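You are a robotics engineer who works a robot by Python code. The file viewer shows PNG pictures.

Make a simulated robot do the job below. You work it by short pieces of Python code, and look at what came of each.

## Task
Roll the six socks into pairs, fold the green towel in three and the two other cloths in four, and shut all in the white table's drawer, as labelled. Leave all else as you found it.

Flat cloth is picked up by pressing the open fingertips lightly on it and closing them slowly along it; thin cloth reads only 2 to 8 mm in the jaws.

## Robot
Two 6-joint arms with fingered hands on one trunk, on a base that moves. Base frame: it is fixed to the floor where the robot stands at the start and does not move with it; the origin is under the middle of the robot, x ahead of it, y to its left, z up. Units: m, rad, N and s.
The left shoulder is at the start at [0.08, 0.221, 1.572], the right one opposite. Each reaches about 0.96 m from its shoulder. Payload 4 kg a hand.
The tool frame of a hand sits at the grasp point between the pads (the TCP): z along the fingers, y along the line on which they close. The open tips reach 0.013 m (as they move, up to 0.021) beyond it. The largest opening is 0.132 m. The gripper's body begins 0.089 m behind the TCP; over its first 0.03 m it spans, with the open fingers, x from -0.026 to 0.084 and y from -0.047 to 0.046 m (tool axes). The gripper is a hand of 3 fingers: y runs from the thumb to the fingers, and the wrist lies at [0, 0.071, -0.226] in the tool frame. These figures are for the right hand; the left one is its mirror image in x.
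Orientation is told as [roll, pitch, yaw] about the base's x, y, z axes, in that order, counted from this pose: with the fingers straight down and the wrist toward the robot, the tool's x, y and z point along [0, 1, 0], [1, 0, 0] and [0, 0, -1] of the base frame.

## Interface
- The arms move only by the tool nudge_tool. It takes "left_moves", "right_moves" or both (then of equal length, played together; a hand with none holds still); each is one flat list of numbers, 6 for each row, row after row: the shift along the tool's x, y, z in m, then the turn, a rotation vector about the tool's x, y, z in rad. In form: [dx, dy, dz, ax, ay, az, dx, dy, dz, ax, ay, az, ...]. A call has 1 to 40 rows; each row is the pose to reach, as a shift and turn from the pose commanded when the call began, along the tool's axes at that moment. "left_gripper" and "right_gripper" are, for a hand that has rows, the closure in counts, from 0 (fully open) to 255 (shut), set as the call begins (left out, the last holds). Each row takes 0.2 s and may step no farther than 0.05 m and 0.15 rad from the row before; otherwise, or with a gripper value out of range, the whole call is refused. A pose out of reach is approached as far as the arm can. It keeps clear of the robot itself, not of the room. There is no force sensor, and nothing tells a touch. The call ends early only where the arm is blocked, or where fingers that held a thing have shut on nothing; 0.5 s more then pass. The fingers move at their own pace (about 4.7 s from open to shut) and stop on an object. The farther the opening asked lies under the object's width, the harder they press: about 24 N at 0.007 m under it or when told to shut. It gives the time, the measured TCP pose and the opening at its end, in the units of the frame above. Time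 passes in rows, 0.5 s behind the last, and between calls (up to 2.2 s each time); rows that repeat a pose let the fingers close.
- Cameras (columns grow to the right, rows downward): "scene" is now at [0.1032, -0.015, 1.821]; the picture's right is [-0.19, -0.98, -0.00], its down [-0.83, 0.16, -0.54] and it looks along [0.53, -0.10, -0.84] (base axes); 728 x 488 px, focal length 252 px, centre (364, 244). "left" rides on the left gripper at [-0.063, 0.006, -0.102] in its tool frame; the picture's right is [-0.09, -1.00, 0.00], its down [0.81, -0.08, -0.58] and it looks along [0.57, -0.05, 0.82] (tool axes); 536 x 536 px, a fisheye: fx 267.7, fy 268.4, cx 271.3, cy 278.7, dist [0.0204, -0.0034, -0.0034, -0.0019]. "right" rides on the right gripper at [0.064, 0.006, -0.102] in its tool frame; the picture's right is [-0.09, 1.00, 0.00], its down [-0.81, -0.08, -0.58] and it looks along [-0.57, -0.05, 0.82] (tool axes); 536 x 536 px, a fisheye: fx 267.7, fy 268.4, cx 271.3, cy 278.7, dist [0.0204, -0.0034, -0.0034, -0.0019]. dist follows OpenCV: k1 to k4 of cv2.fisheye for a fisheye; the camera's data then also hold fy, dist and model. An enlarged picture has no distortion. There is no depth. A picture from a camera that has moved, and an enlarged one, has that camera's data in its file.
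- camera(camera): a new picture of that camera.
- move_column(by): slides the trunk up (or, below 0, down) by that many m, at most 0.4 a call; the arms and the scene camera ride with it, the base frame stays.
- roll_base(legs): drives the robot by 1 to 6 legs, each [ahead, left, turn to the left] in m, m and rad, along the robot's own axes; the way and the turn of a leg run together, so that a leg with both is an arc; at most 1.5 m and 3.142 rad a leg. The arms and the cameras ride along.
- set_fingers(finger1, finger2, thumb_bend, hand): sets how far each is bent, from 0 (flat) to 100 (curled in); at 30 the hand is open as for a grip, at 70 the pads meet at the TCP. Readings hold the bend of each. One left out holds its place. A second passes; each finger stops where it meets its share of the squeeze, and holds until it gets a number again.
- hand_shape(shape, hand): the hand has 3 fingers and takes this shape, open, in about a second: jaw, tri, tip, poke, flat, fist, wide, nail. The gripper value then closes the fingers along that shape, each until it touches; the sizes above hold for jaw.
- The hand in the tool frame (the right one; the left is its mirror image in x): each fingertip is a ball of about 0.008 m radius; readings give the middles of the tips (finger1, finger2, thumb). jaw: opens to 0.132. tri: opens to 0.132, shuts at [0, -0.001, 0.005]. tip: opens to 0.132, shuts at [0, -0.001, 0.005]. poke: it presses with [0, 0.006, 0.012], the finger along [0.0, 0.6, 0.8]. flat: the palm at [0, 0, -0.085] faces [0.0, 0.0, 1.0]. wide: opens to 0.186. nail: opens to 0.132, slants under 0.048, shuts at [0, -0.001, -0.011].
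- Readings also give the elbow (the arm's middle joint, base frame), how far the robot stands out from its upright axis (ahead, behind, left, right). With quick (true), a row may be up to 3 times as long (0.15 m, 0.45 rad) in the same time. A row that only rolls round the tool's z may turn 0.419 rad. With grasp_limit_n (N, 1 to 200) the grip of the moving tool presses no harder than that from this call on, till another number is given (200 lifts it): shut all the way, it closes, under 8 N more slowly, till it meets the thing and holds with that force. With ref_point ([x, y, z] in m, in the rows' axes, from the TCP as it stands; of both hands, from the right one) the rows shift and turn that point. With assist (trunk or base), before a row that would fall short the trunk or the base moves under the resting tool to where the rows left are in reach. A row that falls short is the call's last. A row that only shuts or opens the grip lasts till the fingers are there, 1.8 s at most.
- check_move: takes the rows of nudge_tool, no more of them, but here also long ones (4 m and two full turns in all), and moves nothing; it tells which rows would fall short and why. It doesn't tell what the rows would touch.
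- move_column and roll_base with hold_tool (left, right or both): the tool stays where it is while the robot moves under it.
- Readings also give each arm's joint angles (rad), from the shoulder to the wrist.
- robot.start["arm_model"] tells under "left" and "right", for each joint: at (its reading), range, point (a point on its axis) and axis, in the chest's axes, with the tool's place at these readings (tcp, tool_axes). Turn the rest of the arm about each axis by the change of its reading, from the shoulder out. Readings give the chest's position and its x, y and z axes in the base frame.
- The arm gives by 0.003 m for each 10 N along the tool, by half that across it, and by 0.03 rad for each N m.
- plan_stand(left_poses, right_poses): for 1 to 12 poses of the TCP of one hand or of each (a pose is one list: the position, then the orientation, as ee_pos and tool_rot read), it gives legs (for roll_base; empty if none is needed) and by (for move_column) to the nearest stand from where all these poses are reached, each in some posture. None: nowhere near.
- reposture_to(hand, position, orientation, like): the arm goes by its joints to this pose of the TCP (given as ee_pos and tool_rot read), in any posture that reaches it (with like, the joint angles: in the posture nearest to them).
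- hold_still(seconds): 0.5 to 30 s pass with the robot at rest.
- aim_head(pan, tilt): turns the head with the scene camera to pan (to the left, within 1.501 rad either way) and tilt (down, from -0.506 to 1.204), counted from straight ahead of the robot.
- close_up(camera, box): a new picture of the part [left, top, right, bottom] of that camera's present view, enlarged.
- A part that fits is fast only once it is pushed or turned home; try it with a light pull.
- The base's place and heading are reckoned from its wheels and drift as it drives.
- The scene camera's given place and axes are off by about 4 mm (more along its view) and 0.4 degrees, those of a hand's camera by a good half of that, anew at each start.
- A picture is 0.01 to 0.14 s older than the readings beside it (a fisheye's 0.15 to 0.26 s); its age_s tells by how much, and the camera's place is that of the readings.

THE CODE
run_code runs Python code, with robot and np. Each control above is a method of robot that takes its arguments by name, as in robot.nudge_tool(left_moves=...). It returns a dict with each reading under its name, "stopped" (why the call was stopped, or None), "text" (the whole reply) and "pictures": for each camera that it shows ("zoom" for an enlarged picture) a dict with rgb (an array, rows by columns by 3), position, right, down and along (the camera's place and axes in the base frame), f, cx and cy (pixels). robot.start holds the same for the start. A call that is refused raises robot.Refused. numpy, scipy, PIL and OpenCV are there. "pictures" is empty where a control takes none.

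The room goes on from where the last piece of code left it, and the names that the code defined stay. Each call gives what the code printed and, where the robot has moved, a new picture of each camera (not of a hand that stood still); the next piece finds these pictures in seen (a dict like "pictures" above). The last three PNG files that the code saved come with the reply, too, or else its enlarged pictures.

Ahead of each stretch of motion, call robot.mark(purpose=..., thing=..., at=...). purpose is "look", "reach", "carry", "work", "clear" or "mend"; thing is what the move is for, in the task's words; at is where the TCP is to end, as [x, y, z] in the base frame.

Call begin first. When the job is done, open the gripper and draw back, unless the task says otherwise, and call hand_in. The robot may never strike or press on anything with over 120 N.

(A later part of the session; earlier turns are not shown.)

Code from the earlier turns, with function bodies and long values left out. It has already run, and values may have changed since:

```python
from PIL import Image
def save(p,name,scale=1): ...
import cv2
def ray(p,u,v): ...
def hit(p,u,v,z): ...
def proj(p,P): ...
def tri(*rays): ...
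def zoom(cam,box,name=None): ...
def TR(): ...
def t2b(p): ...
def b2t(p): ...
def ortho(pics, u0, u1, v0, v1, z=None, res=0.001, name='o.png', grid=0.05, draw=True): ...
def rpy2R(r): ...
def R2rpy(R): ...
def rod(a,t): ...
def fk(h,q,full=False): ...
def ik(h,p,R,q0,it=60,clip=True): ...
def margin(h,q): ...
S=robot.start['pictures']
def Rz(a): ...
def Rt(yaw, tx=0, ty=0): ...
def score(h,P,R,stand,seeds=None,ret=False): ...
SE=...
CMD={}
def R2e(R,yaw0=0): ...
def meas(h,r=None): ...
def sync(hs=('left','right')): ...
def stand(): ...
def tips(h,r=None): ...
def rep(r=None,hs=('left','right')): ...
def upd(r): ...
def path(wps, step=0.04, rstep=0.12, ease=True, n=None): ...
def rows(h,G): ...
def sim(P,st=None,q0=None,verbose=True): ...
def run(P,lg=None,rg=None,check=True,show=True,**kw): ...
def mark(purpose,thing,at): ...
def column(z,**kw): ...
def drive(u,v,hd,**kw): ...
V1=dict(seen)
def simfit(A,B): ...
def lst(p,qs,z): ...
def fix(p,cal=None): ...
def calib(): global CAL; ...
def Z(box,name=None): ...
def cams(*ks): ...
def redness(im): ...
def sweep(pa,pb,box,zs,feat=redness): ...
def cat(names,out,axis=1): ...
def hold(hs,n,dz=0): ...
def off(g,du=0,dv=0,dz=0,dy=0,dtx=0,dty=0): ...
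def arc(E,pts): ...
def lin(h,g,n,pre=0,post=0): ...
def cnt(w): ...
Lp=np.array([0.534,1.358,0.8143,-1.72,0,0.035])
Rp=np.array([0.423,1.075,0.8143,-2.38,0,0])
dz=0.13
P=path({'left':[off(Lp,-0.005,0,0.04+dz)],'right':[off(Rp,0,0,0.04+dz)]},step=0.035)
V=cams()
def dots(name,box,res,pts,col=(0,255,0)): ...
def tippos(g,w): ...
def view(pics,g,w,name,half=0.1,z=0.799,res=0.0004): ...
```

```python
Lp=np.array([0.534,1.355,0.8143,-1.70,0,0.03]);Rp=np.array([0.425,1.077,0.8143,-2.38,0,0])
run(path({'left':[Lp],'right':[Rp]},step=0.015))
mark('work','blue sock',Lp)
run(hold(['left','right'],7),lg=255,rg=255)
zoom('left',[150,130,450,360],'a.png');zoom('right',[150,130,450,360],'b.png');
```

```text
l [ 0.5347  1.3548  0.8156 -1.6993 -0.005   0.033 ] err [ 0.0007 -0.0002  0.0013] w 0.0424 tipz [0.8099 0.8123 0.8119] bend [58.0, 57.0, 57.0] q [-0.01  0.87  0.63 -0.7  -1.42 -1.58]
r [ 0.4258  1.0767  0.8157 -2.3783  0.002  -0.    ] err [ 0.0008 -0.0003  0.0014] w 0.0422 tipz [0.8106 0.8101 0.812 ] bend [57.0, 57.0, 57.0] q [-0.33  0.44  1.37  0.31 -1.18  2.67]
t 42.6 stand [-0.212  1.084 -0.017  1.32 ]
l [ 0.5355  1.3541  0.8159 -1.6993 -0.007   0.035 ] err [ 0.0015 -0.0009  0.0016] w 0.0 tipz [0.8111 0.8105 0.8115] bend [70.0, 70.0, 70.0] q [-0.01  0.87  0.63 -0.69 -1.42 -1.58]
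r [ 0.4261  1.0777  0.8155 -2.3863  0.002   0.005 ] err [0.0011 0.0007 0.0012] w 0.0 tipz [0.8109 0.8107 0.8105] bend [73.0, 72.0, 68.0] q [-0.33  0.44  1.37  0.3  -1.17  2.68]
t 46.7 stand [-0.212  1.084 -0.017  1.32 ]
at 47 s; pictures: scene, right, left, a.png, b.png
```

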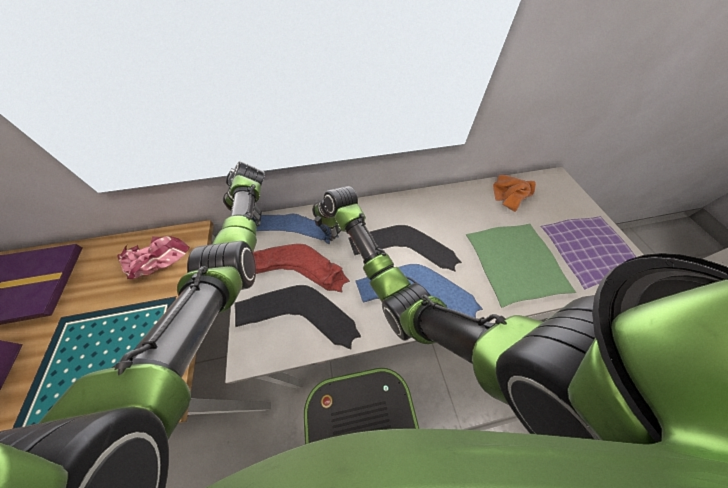

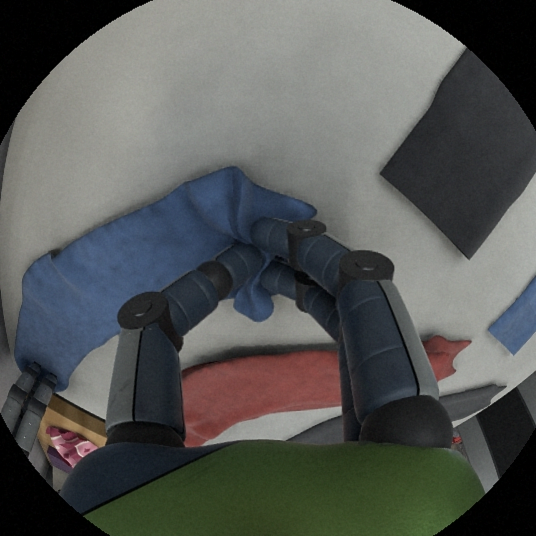

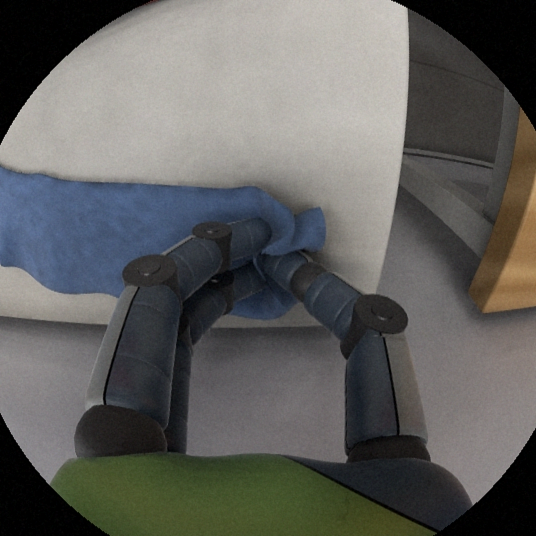

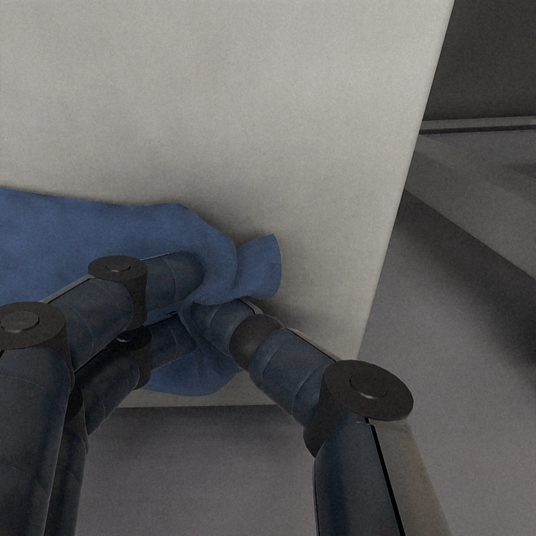

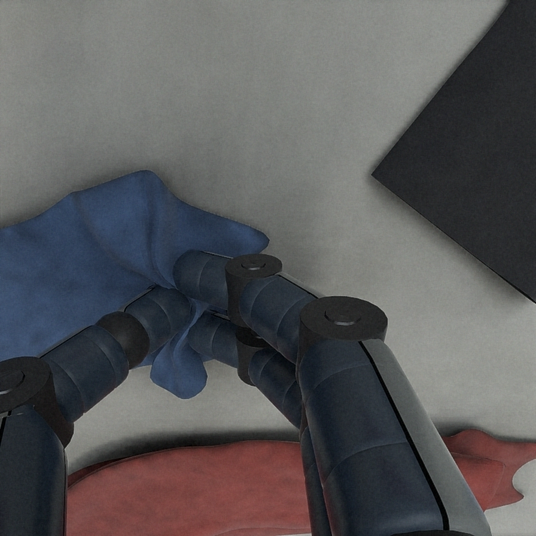

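```python
mark('carry','blue sock',[0.534,1.355,0.995])
column(1.50); rep()
V=cams();zz=[Z([300,220,560,400]),Z([200,170,400,350]),V['scene']]
_=ortho(zz,0.0,0.45,0.6,1.15,z=0.799,name='a.png',res=0.0006)
_=ortho(V['right'],0.0,0.45,0.6,1.15,z=0.799,name='b.png',res=0.0006)
```

```text
l [ 0.5354  1.3545  0.9924 -1.6993 -0.007   0.033 ] err [0. 0. 0.] w 0.0 tipz [0.9868 0.9869 0.988 ] bend [70.0, 70.0, 70.0] q [-0.01  0.86  0.64 -0.7  -1.42 -1.58]
r [ 0.4261  1.0768  0.9926 -2.3863 -0.002   0.003 ] err [0. 0. 0.] w 0.0 tipz [0.9879 0.9879 0.9876] bend [73.0, 72.0, 68.0] q [-0.33  0.44  1.37  0.3  -1.18  2.68]
t 50.4 stand [-0.212  1.084 -0.017  1.5  ]
at 51 s; pictures: scene, right, left, a.png, b.png
```

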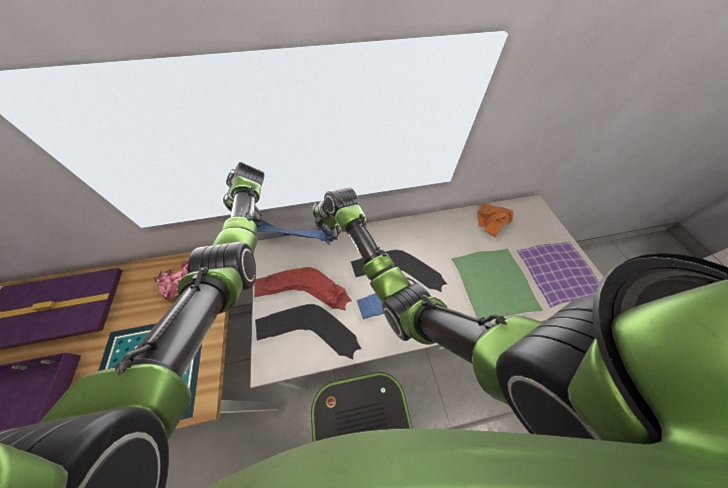

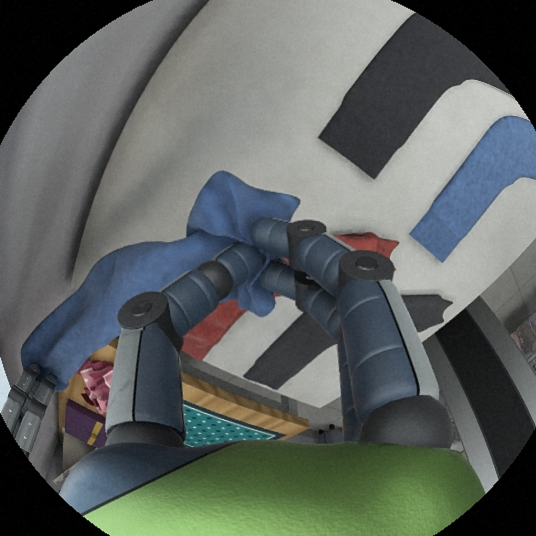

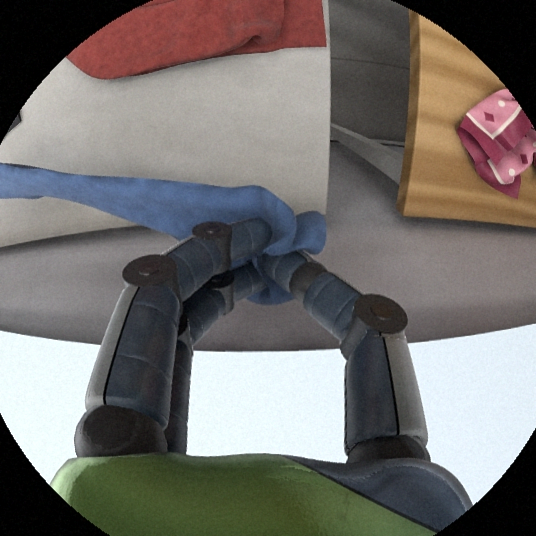

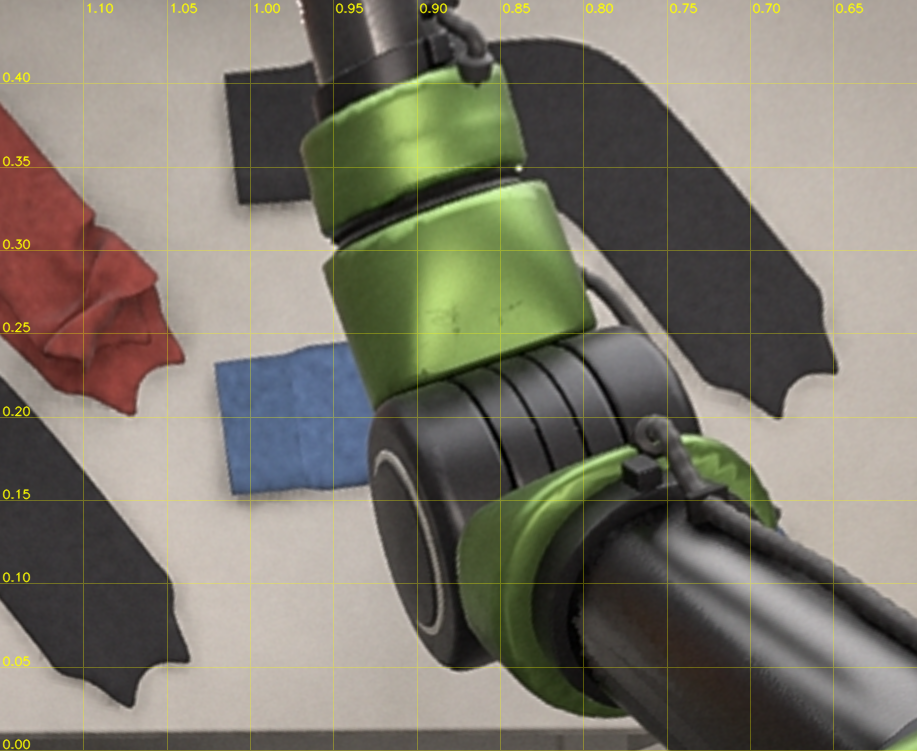

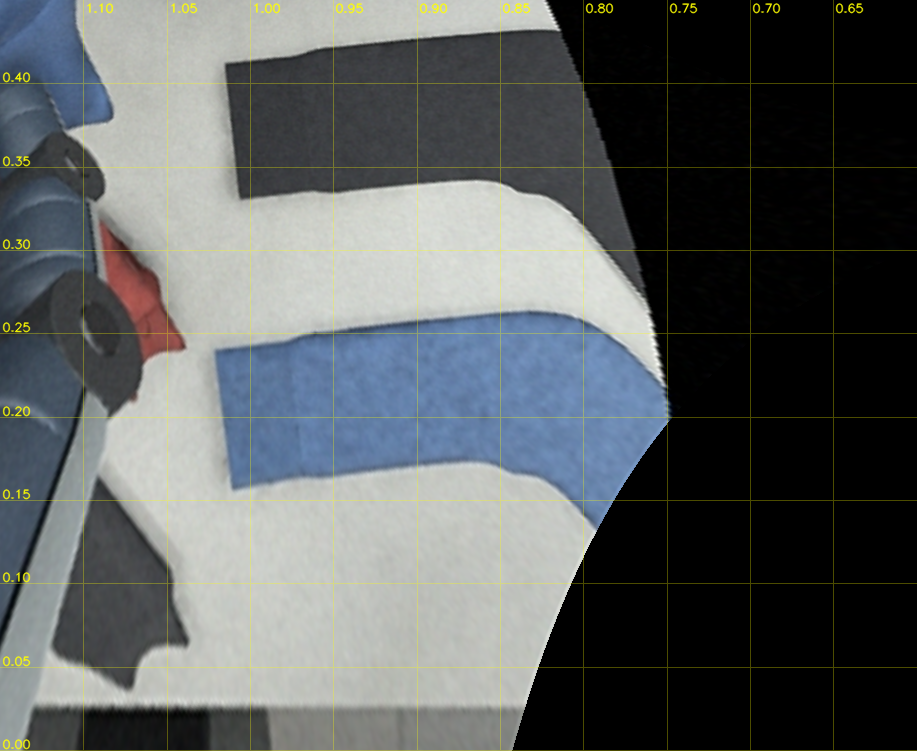

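```python
Le=np.array([0.196,0.963,0.820,-1.70,0,0.0]);Re=np.array([0.096,0.711,0.820,-2.38,0,0])
pts=[(0.115,0.94),(0.092,0.897),(0.048,0.86),(0.01,0.832),(0,0.820)]
mark('carry','blue sock',Le)
P1=path({'left':[off(Le,0.17,0.1,0.165,0,0,0.05)]+arc(Le,[(0.115,0.955)]),'right':[off(Re,0.17,0.1,0.165)]+arc(Re,[(0.115,0.955)])},step=0.035)
ok,q=sim(P1)
sv=dict(CMD)
for h in P1: CMD[h]=P1[h][-1]
P2=path({'left':arc(Le,pts[1:]),'right':arc(Re,pts[1:])},step=0.018); CMD.update(sv)
P={h:np.vstack([P1[h],P2[h]]) for h in P1}; ok,_=sim(P)
print(robot.check_move(left_moves=rows('left',P['left']),right_moves=rows('right',P['right']))['text'][:300])
```

```text
sim left rows 16 margin,row,joint (np.float64(0.04), 11, 4) max dq 0.15 lowest elbow/wrist 1.183  [] end [-0.81  0.76  0.7  -0.55 -1.9  -0.94]
 sim right rows 16 margin,row,joint (np.float64(0.29), 15, 4) max dq 0.09 lowest elbow/wrist 1.124  [] end [ 0.7  -0.    1.84  0.7  -1.71  1.82]
 sim left rows 28 margin,row,joint (np.float64(0.04), 11, 4) max dq 0.15 lowest elbow/wrist 1.047  [] end [-0.9   0.47  0.8  -0.49 -1.78 -0.76]
 sim right rows 28 margin,row,joint (np.float64(0.29), 15, 4) max dq 0.09 lowest elbow/wrist 1.046  [] end [ 0.83 -0.27  1.71  0.7  -1.49  1.46]
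every row is in reach
left fingertips at the last pose, as now bent (base frame): [[1.018, 0.163, 0.816], [1.041, 0.155, 0.815], [1.034, 0.17, 0.817]]
right fingertips at the last pose, as now bent (base frame): [[0.879, -0.067, 0.815], [0.866, -0.047, 0.816], [0.884, -0.051, 0.816]]
at 52 s; pictures: scene
```

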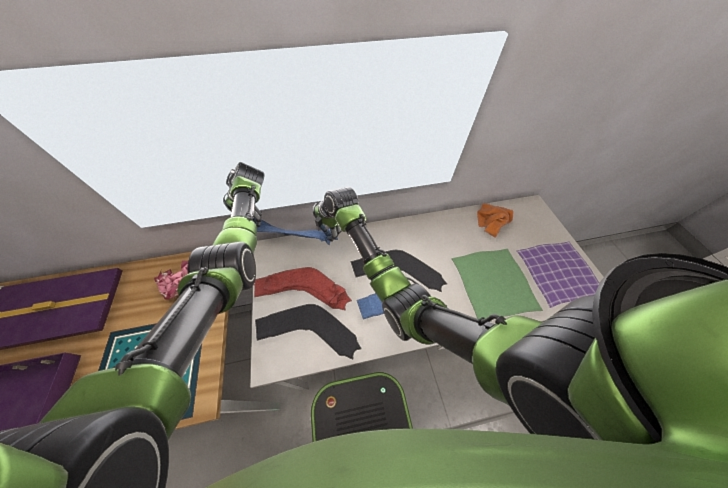

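```python
run(P)
V=cams()
view(V['left'],Le,0.0,'a.png',half=0.13,z=0.804);view(V['right'],Re,0.0,'b.png',half=0.13,z=0.804)
```

```text
l [ 0.1943  0.9632  0.8214 -1.6993  0.004   0.    ] err [-0.0017  0.0002  0.0014] w 0.0 tipz [0.8161 0.8155 0.817 ] bend [70.0, 71.0, 70.0] q [-0.9   0.46  0.83 -0.49 -1.79 -0.77]
r [ 0.0975  0.7096  0.8198 -2.3763  0.      0.003 ] err [ 0.0015 -0.0014 -0.0002] w 0.0 tipz [0.8151 0.8151 0.8167] bend [73.0, 72.0, 68.0] q [ 0.82 -0.27  1.71  0.7  -1.48  1.47]
t 61.2 stand [-0.212  1.084 -0.017  1.5  ]
at 62 s; pictures: scene, right, left, a.png, b.png
```

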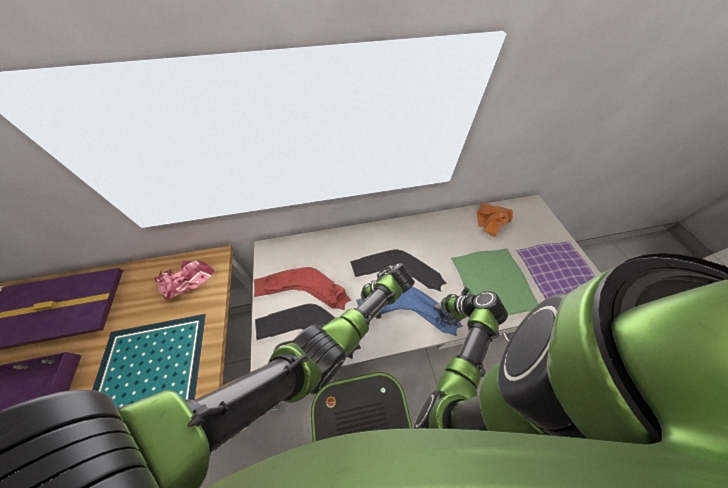

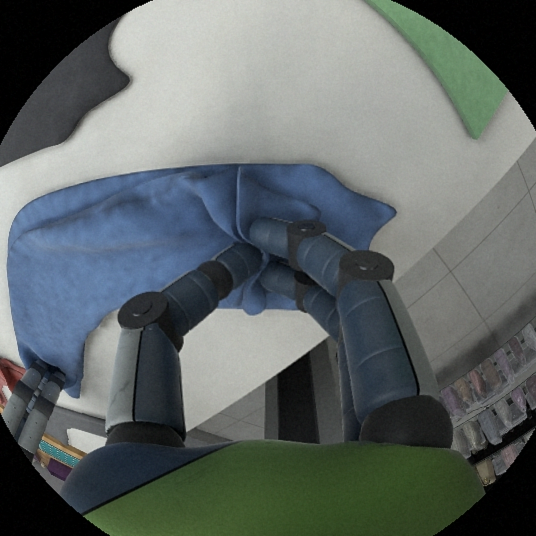

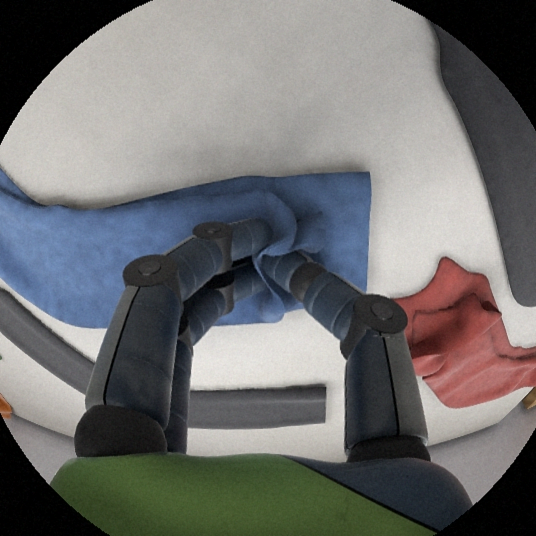

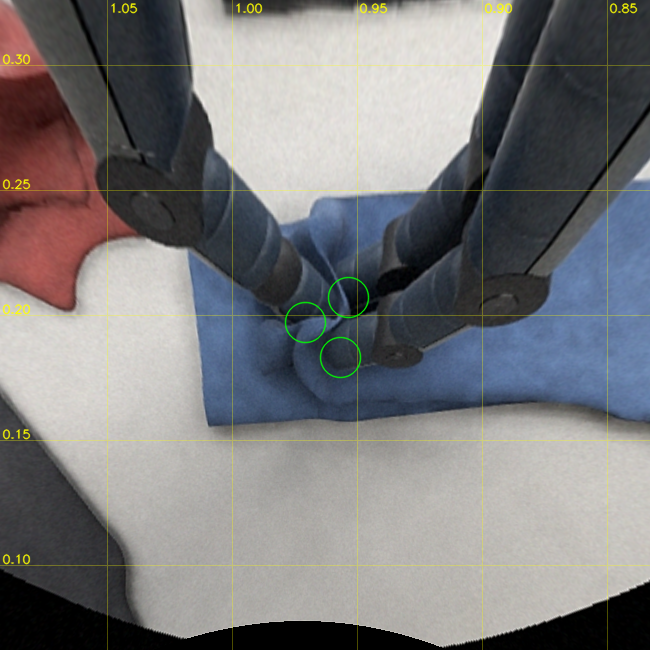

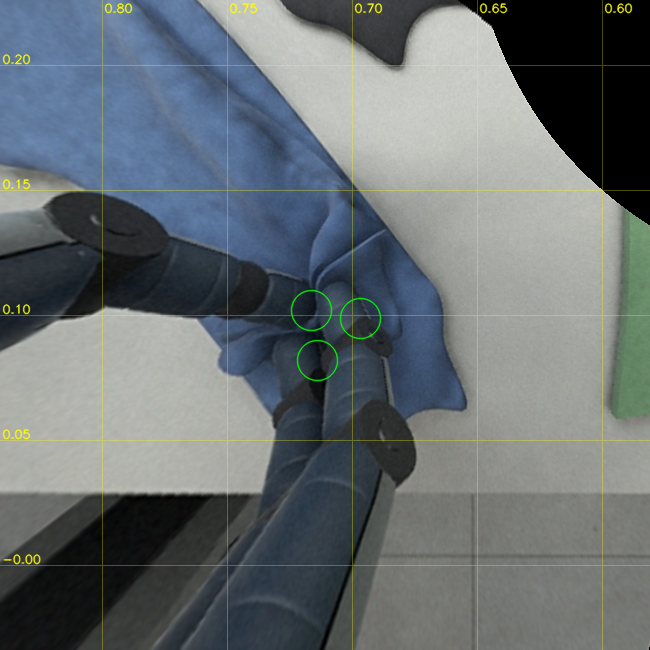

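```python
mark('clear','blue sock',off(Le,0,0.015,0.07))
run(hold(['left','right'],1),lg=cnt(0.042),rg=cnt(0.042))
P=path({'left':[off(Le,0,0.012,0.003),off(Le,0,0.016,0.03),off(Le,0,0.016,0.07)],'right':[off(Re,-0.009,-0.008,0.003),off(Re,-0.012,-0.011,0.03),off(Re,-0.012,-0.011,0.07)]},step=0.015)
run(P)
V=cams()
view(V['left'],Le,0.0,'a.png',half=0.13,z=0.804);view(V['right'],Re,0.0,'b.png',half=0.13,z=0.804)
```

```text
l [ 0.1943  0.9631  0.8214 -1.6993  0.004   0.    ] err [-0.0017  0.0001  0.0014] w 0.037 tipz [0.8171 0.817  0.8186] bend [60.0, 60.0, 59.0] q [-0.9   0.46  0.83 -0.49 -1.79 -0.77]
r [ 0.0975  0.7096  0.8201 -2.3763  0.      0.002 ] err [ 0.0015 -0.0014  0.0001] w 0.0433 tipz [0.8156 0.8152 0.8161] bend [58.0, 57.0, 57.0] q [ 0.82 -0.27  1.71  0.7  -1.48  1.47]
t 63.5 stand [-0.212  1.084 -0.017  1.5  ]
l [ 0.1953  0.9792  0.8883 -1.6993  0.004  -0.002 ] err [-0.0007  0.0002 -0.0017] w 0.0424 tipz [0.8834 0.8831 0.8849] bend [57.0, 57.0, 57.0] q [-0.88  0.35  1.2  -0.54 -2.01 -0.92]
r [ 0.0851  0.6984  0.89   -2.3783  0.      0.002 ] err [ 0.0011 -0.0016  0.    ] w 0.0428 tipz [0.8855 0.8851 0.8861] bend [58.0, 57.0, 57.0] q [ 0.88 -0.3   1.94  0.7  -1.68  1.55]
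t 65.7 stand [-0.212  1.084 -0.017  1.5  ]
at 66 s; pictures: scene, right, left, a.png, b.png
```

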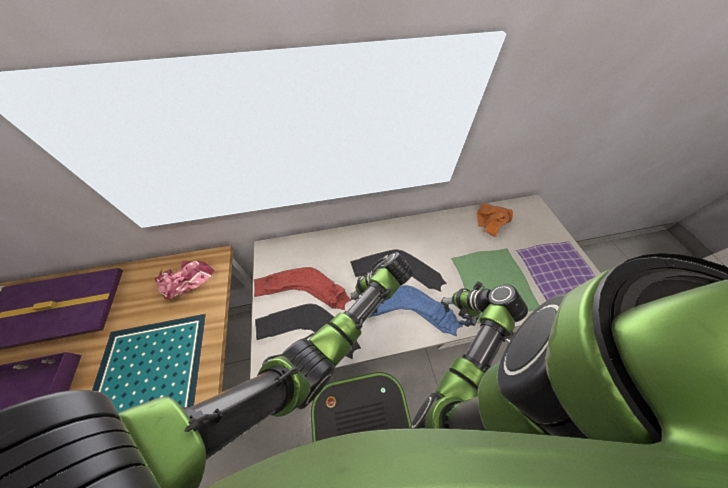

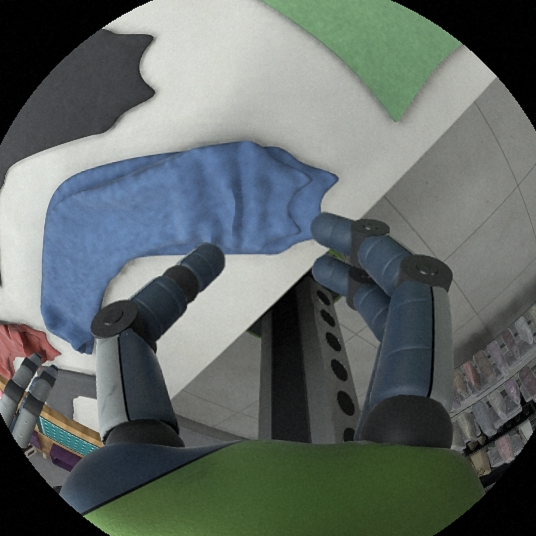

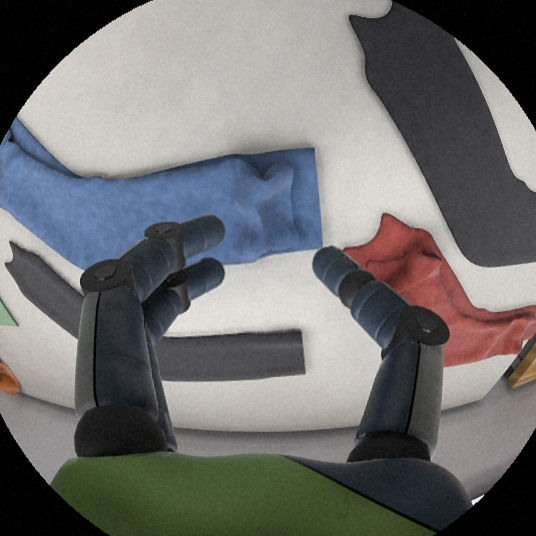

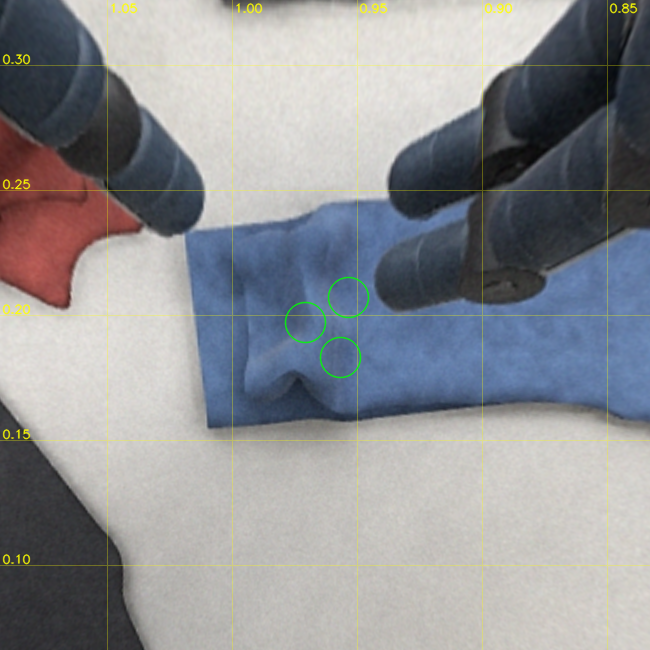

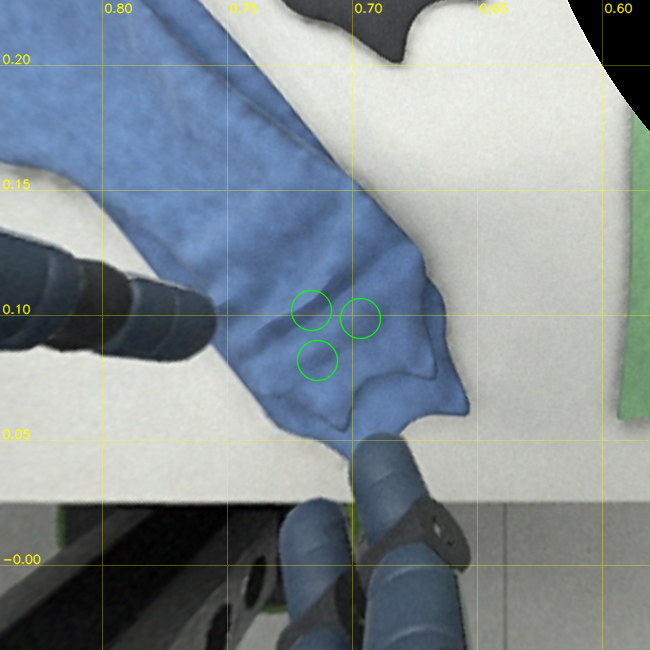

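```python
def tiltrange(h,p,yaw,st,seed):
    m,q0=score(h,p,Rt(yaw),st,[seed],ret=True)
    if q0 is None: return None
    out=[]
    for sg in(1,-1):
        q=q0; last=0
        for t in np.arange(0.1,1.55,0.1):
            m,qq=score(h,p,Rt(yaw,sg*t),st,[q],ret=True)
            if qq is None or m<0.02 or np.abs(qq-q).max()>0.5: break
            q=qq; last=sg*t
        out.append(round(float(last),1))
    return tuple(out)
def rollpts(c): return [((c[0]-0.11,c[1]-0.275,0.83),-2.45),((c[0]-0.02,c[1]-0.19,0.83),-2.3),((c[0]+0.01,c[1]-0.13,0.83),-1.7),((c[0],c[1],0.83),-1.5)]
C={'Rf':(0.196,0.985),'Rm':(0.369,0.98),'Lm':(0.366,1.365),'Lf':(0.195,1.37)}
for k,sts in{'Rf':[(-0.212,1.084,0,1.5),(-0.212,1.084,0,1.56),(-0.3,1.084,0,1.5),(-0.3,1.2,0,1.5),(-0.35,1.2,0,1.45),(-0.3,1.25,-0.3,1.5)],'Rm':[(-0.212,1.084,0,1.5),(-0.212,1.084,0,1.42),(-0.15,1.084,0,1.5)],'Lm':[(-0.212,1.084,0,1.45),(-0.3,1.45,0,1.4),(-0.3,1.35,0,1.35),(-0.3,1.3,0.2,1.4)],'Lf':[(-0.3,1.45,0,1.5)]}.items():
    for st in sts: print(k,st,[tiltrange('right',p,y,st,SE['out']) for p,y in rollpts(C[k])])
```

```text
Rf (-0.212, 1.084, 0, 1.5) [(0.8, -1.5), (1.1, -1.3), (0.9, -1.4), (1.0, -1.3)]
Rf (-0.212, 1.084, 0, 1.56) [(0.9, -1.3), (0.9, -1.1), (0.7, -1.2), (0.8, -1.1)]
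Rf (-0.3, 1.084, 0, 1.5) [(1.1, -1.3), (1.1, -1.0), (0.7, -1.2), (0.8, -1.1)]
Rf (-0.3, 1.2, 0, 1.5) [(0.8, -1.2), (0.8, -1.0), (0.5, -1.3), (0.6, -1.3)]
Rf (-0.35, 1.2, 0, 1.45) [(1.0, -1.2), (0.9, -1.0), (0.5, -1.3), (0.7, -1.4)]
Rf (-0.3, 1.25, -0.3, 1.5) [(0.6, -0.9), (0.5, -0.7), (0.1, -1.0), (0.3, -1.1)]
Rm (-0.212, 1.084, 0, 1.5) [(1.0, -1.0), (0.9, -0.7), (0.4, -0.8), (0.4, -0.8)]
Rm (-0.212, 1.084, 0, 1.42) [(1.3, -1.3), (1.2, -1.0), (0.7, -1.2), (0.8, -1.1)]
Rm (-0.15, 1.084, 0, 1.5) [(1.1, -1.2), (1.0, -1.0), (0.6, -1.1), (0.7, -1.0)]
Lm (-0.212, 1.084, 0, 1.45) [(0.6, -0.4), (1.3, -0.4), (0.7, -0.1), None]
Lm (-0.3, 1.45, 0, 1.4) [(1.3, -1.0), (1.1, -0.6), (0.4, -0.7), (0.4, -0.7)]
Lm (-0.3, 1.35, 0, 1.35) [(1.5, -1.1), (1.4, -0.7), (0.8, -0.7), (0.6, -0.5)]
Lm (-0.3, 1.3, 0.2, 1.4) [(1.5, -1.1), (1.4, -0.7), (0.8, -0.7), (0.7, -0.5)]
Lf (-0.3, 1.45, 0, 1.5) [(1.1, -1.3), (1.1, -1.0), (0.7, -1.2), (0.8, -1.1)]
at 66 s; pictures: none, as the robot has not moved
```

```python
Lp=np.array([0.197,1.368,0.8143,-1.60,0,0.0]);Rp=np.array([0.079,1.092,0.8143,-2.1,0,0])
P=path({'left':[[0.21,1.17,0.875,-1.75,0,0.15],off(Lp,0,0,0.04)],'right':[[0.10,0.89,0.885,-2.2,0,0],off(Rp,0,0,0.04)]},step=0.045); ok,_=sim(P)
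t=robot.check_move(left_moves=rows('left',P['left']),right_moves=rows('right',P['right']))['text'][:300];print(t)
if ok and 'short' not in t:
    mark('reach','black sock',Lp); run(P); V=cams()
    view(V['left'],Lp,0.042,'a.png');view(V['right'],Rp,0.042,'b.png')
```

```text
sim left rows 10 margin,row,joint (np.float64(0.02), 0, 4) max dq 0.14 lowest elbow/wrist 1.080  [] end [-0.01 -0.13  1.69 -0.7  -1.55 -1.57]
 sim right rows 10 margin,row,joint (np.float64(0.25), 9, 5) max dq 0.22 lowest elbow/wrist 1.080  [] end [-0.76 -0.34  1.87  0.25 -0.86  2.75]
right hand would fall short: row 3, 4, 5, 6, 7, 8, 9, 10 (row 3: the arm would meet the robot's body; short by 0.025 m and 0.017 rad; the last pose is in reach with the trunk moved by 0.05 m; with assist the robot looks for a place from which the rows are in reach)
left fingertips at the last pose,
at 66 s; pictures: scene
```

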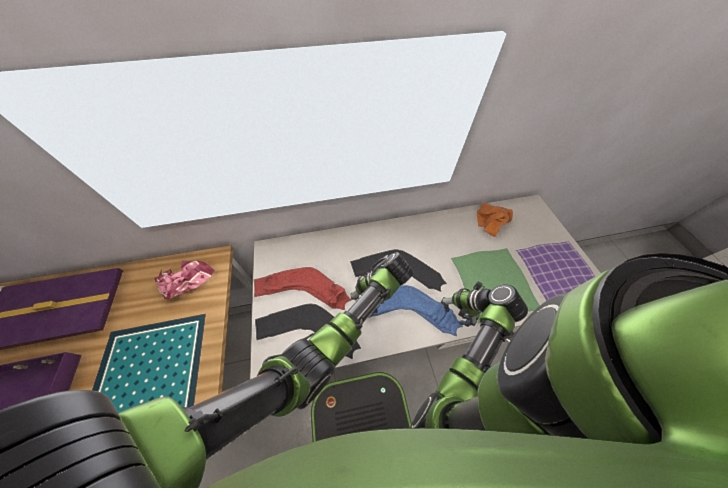

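```python
def chk(P):
    a={h+'_moves':rows(h,G[:40]) for h,G in P.items()}
    t=robot.check_move(**a)['text']; 
    if 'short' in t: print(t[:500])
    return 'short' not in t
mark('reach','black sock',Lp)
drive(-0.31,1.2,stand()[2]); rep()
Rp=np.array([0.079,1.092,0.8143,-2.3,0,0])
P=path({'left':[[0.16,1.23,0.875,-1.72,0,0.15],off(Lp,0,0,0.04)],'right':[[0.05,0.95,0.875,-2.33,0,0],off(Rp,0,0,0.04)]},step=0.045); ok,_=sim(P)
if ok and chk(P):
    run(P); V=cams()
    view(V['left'],Lp,0.042,'a.png');view(V['right'],Rp,0.042,'b.png')
```

```text
l [ 0.0979  1.0909  0.887  -1.6973  0.005  -0.003 ] err [0. 0. 0.] w 0.0424 tipz [0.8821 0.8817 0.8837] bend [57.0, 57.0, 57.0] q [-0.88  0.35  1.19 -0.54 -2.01 -0.92]
r [-0.0117  0.8095  0.8882 -2.3743  0.      0.    ] err [0. 0. 0.] w 0.0428 tipz [0.8837 0.8833 0.8843] bend [58.0, 57.0, 57.0] q [ 0.88 -0.3   1.94  0.7  -1.68  1.55]
t 67.3 stand [-0.32   1.192 -0.011  1.5  ]
 sim left rows 8 margin,row,joint (np.float64(0.04), 0, 4) max dq 0.11 lowest elbow/wrist 1.081  [] end [-0.26  0.18  1.34 -0.68 -1.68 -1.35]
 sim right rows 8 margin,row,joint (np.float64(0.39), 0, 4) max dq 0.17 lowest elbow/wrist 1.082  [] end [-0.26 -0.27  1.82  0.45 -0.98  2.4 ]
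l [ 0.1947  1.3706  0.855  -1.5993 -0.005   0.002 ] err [-0.0023  0.0026  0.0007] w 0.0424 tipz [0.8503 0.8501 0.8513] bend [57.0, 57.0, 57.0] q [-0.26  0.17  1.35 -0.68 -1.68 -1.35]
r [ 0.0773  1.0939  0.8553 -2.3043 -0.005   0.002 ] err [-0.0017  0.0019  0.001 ] w 0.0426 tipz [0.851  0.8505 0.8513] bend [58.0, 57.0, 57.0] q [-0.26 -0.28  1.82  0.44 -0.98  2.41]
t 70.1 stand [-0.316  1.194 -0.007  1.5  ]
at 70 s; pictures: scene, right, left, a.png, b.png
```

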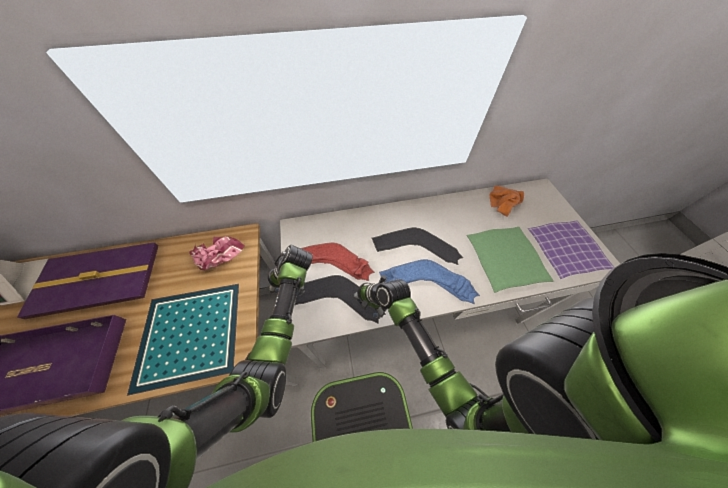

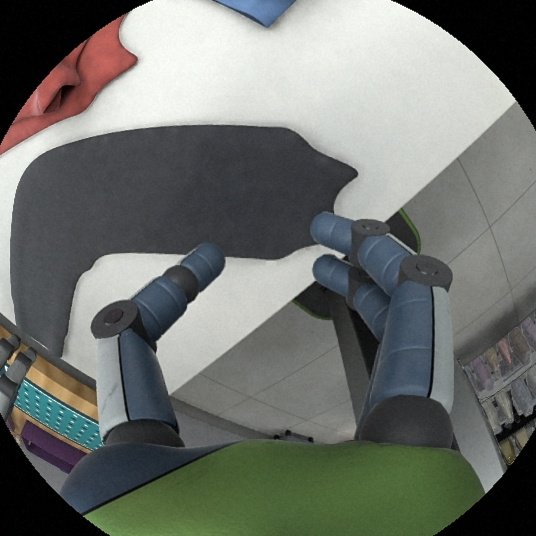

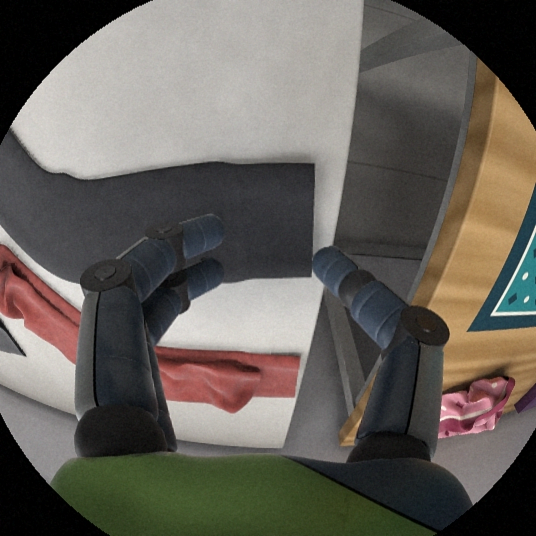

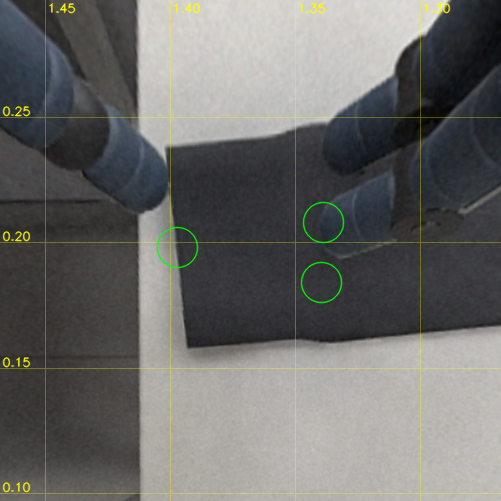

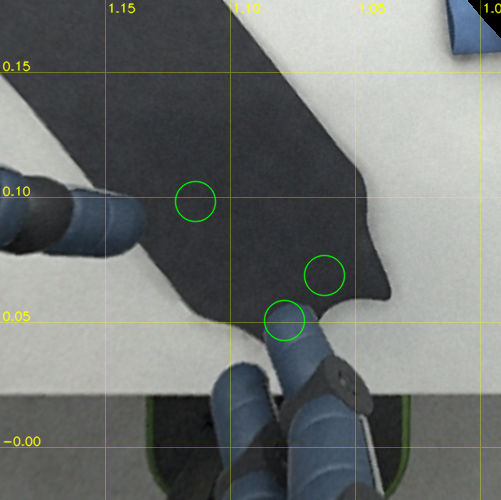

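```python
sync()
Lp=np.array([0.199,1.361,0.8143,-1.58,0,0.0]);Rp=np.array([0.084,1.092,0.8143,-2.36,0,0])
run(path({'left':[off(Lp,0,0,0.015),Lp],'right':[off(Rp,0,0,0.015),Rp]},step=0.015))
mark('work','black sock',Lp)
run(hold(['left','right'],1),lg=255,rg=255)
mark('carry','black sock',off(Lp,0.05,0,0.16))
P=path({'left':[off(Lp,0.02,0,0.07),off(Lp,0.06,-0.01,0.17,0,0,0.05)],'right':[off(Rp,0.02,0,0.07),off(Rp,0.06,-0.01,0.17)]},step=0.025); sim(P); print(chk(P))
for st in[(-0.25,0.95,0,1.5),(-0.22,0.95,0,1.5),(-0.22,0.88,0,1.5),(-0.2,0.95,0,1.5)]:
    print(st,[round(score('left',(0.369+a,0.955-0.4*a,z),Rt(-1.6,0,0.0),st,[SE['in']]),2) for a,z in((0,0.815),(0.1,0.93))],[round(score('right',(0.265+a,0.71-0.4*a,z),Rt(-2.35),st,[SE['out']]),2) for a,z in((0,0.815),(0.1,0.93))])
```

```text
l [ 0.1995  1.3598  0.8158 -1.5783  0.003   0.004 ] err [ 0.0005 -0.0012  0.0015] w 0.0426 tipz [0.8109 0.8107 0.8124] bend [58.0, 57.0, 57.0] q [-0.28  0.22  1.16 -0.67 -1.6  -1.23]
r [ 0.0847  1.0922  0.8158 -2.3573  0.004  -0.002 ] err [0.0007 0.0002 0.0015] w 0.0428 tipz [0.8112 0.8108 0.812 ] bend [58.0, 57.0, 57.0] q [-0.25 -0.25  1.68  0.46 -0.86  2.4 ]
t 71.3 stand [-0.316  1.194 -0.007  1.5  ]
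l [ 0.1999  1.3601  0.8159 -1.5783  0.002   0.004 ] err [ 0.0009 -0.0009  0.0016] w 0.0 tipz [0.8097 0.8108 0.8121] bend [70.0, 71.0, 70.0] q [-0.28  0.22  1.16 -0.67 -1.6  -1.24]
r [ 0.0854  1.0928  0.8154 -2.3573  0.007  -0.003 ] err [0.0014 0.0008 0.0011] w 0.0021 tipz [0.8109 0.8108 0.8127] bend [73.0, 72.0, 66.0] q [-0.25 -0.24  1.67  0.46 -0.86  2.4 ]
t 74.4 stand [-0.316  1.194 -0.007  1.5  ]
 sim left rows 9 margin,row,joint (np.float64(0.11), 8, 4) max dq 0.06 lowest elbow/wrist 1.054  [] end [-0.27  0.34  1.49 -0.73 -1.9  -1.51]
 sim right rows 9 margin,row,joint (np.float64(0.44), 8, 5) max dq 0.06 lowest elbow/wrist 1.054  [] end [-0.18 -0.09  2.02  0.39 -1.35  2.56]
True
(-0.25, 0.95, 0, 1.5) [np.float64(-0.24), np.float64(-0.39)] [np.float64(0.93), np.float64(0.7)]
(-0.22, 0.95, 0, 1.5) [np.float64(-0.14), np.float64(-0.28)] [np.float64(0.91), np.float64(0.66)]
(-0.22, 0.88, 0, 1.5) [np.float64(0.0), np.float64(-0.15)] [np.float64(0.87), np.float64(0.73)]
(-0.2, 0.95, 0, 1.5) [np.float64(-0.06), np.float64(-0.2)] [np.float64(0.9), np.float64(0.64)]
at 75 s; pictures: scene, right, left
```

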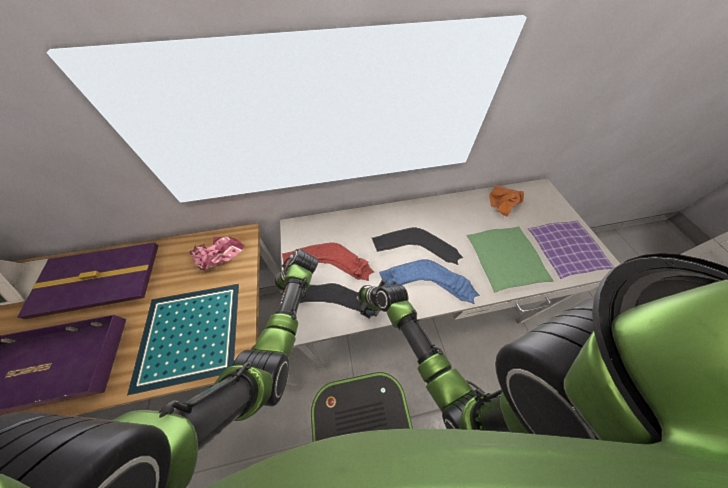

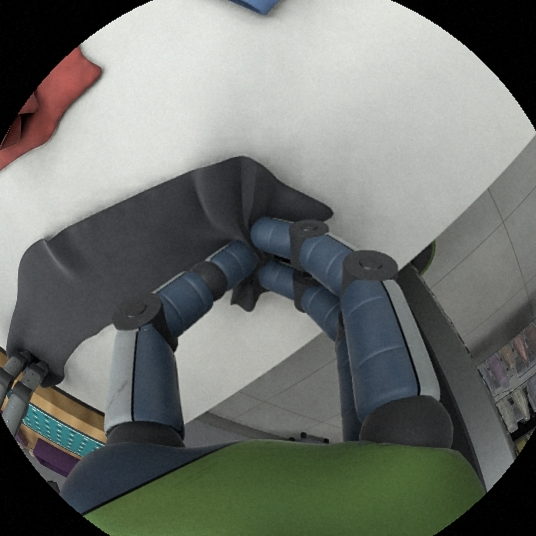

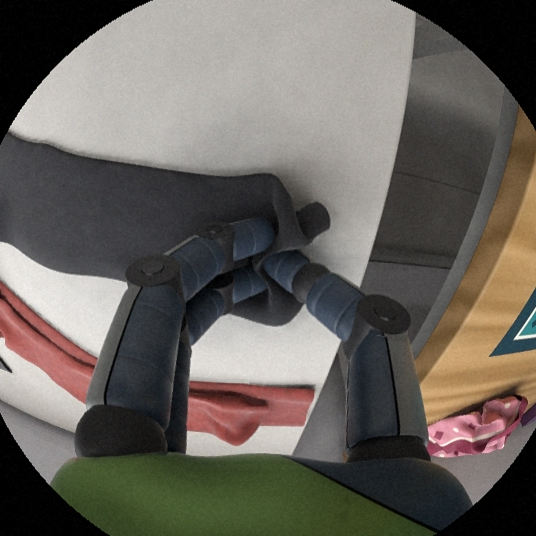

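```python
import time
run(P)
mark('carry','black sock',[0.41,1.02,0.985])
drive(-0.17,0.87,stand()[2]); 
V=cams(); rep()
zz=[Z([280,170,480,350]),V['scene']]
_=ortho(zz,0.0,0.55,0.55,1.15,z=0.799,name='a.png',res=0.0006)
_=ortho(V['left'],0.2,0.55,0.75,1.15,z=0.799,name='b.png',res=0.0006)
```

```text
l [ 0.2591  1.3496  0.984  -1.5783  0.      0.049 ] err [ 0.0001 -0.0014 -0.0003] w 0.0 tipz [0.9773 0.9794 0.9802] bend [70.0, 71.0, 70.0] q [-0.27  0.33  1.5  -0.73 -1.91 -1.51]
r [ 0.1439  1.0816  0.985  -2.3573  0.003  -0.002 ] err [-0.0001 -0.0004  0.0007] w 0.0009 tipz [0.9805 0.981  0.9817] bend [73.0, 73.0, 67.0] q [-0.18 -0.1   2.04  0.39 -1.35  2.56]
t 76.8 stand [-0.316  1.194 -0.007  1.5  ]
l [ 0.4045  1.0341  0.9838 -1.5683  0.002   0.049 ] err [0. 0. 0.] w 0.0 tipz [0.9771 0.9792 0.98  ] bend [70.0, 71.0, 70.0] q [-0.27  0.33  1.5  -0.73 -1.91 -1.51]
r [ 0.2919  0.7649  0.9842 -2.3463  0.005  -0.004 ] err [0. 0. 0.] w 0.0009 tipz [0.9796 0.9802 0.981 ] bend [73.0, 73.0, 67.0] q [-0.18 -0.1   2.04  0.39 -1.35  2.56]
t 79.7 stand [-0.168  0.875  0.006  1.5  ]
at 80 s; pictures: scene, right, left, a.png, b.png
```

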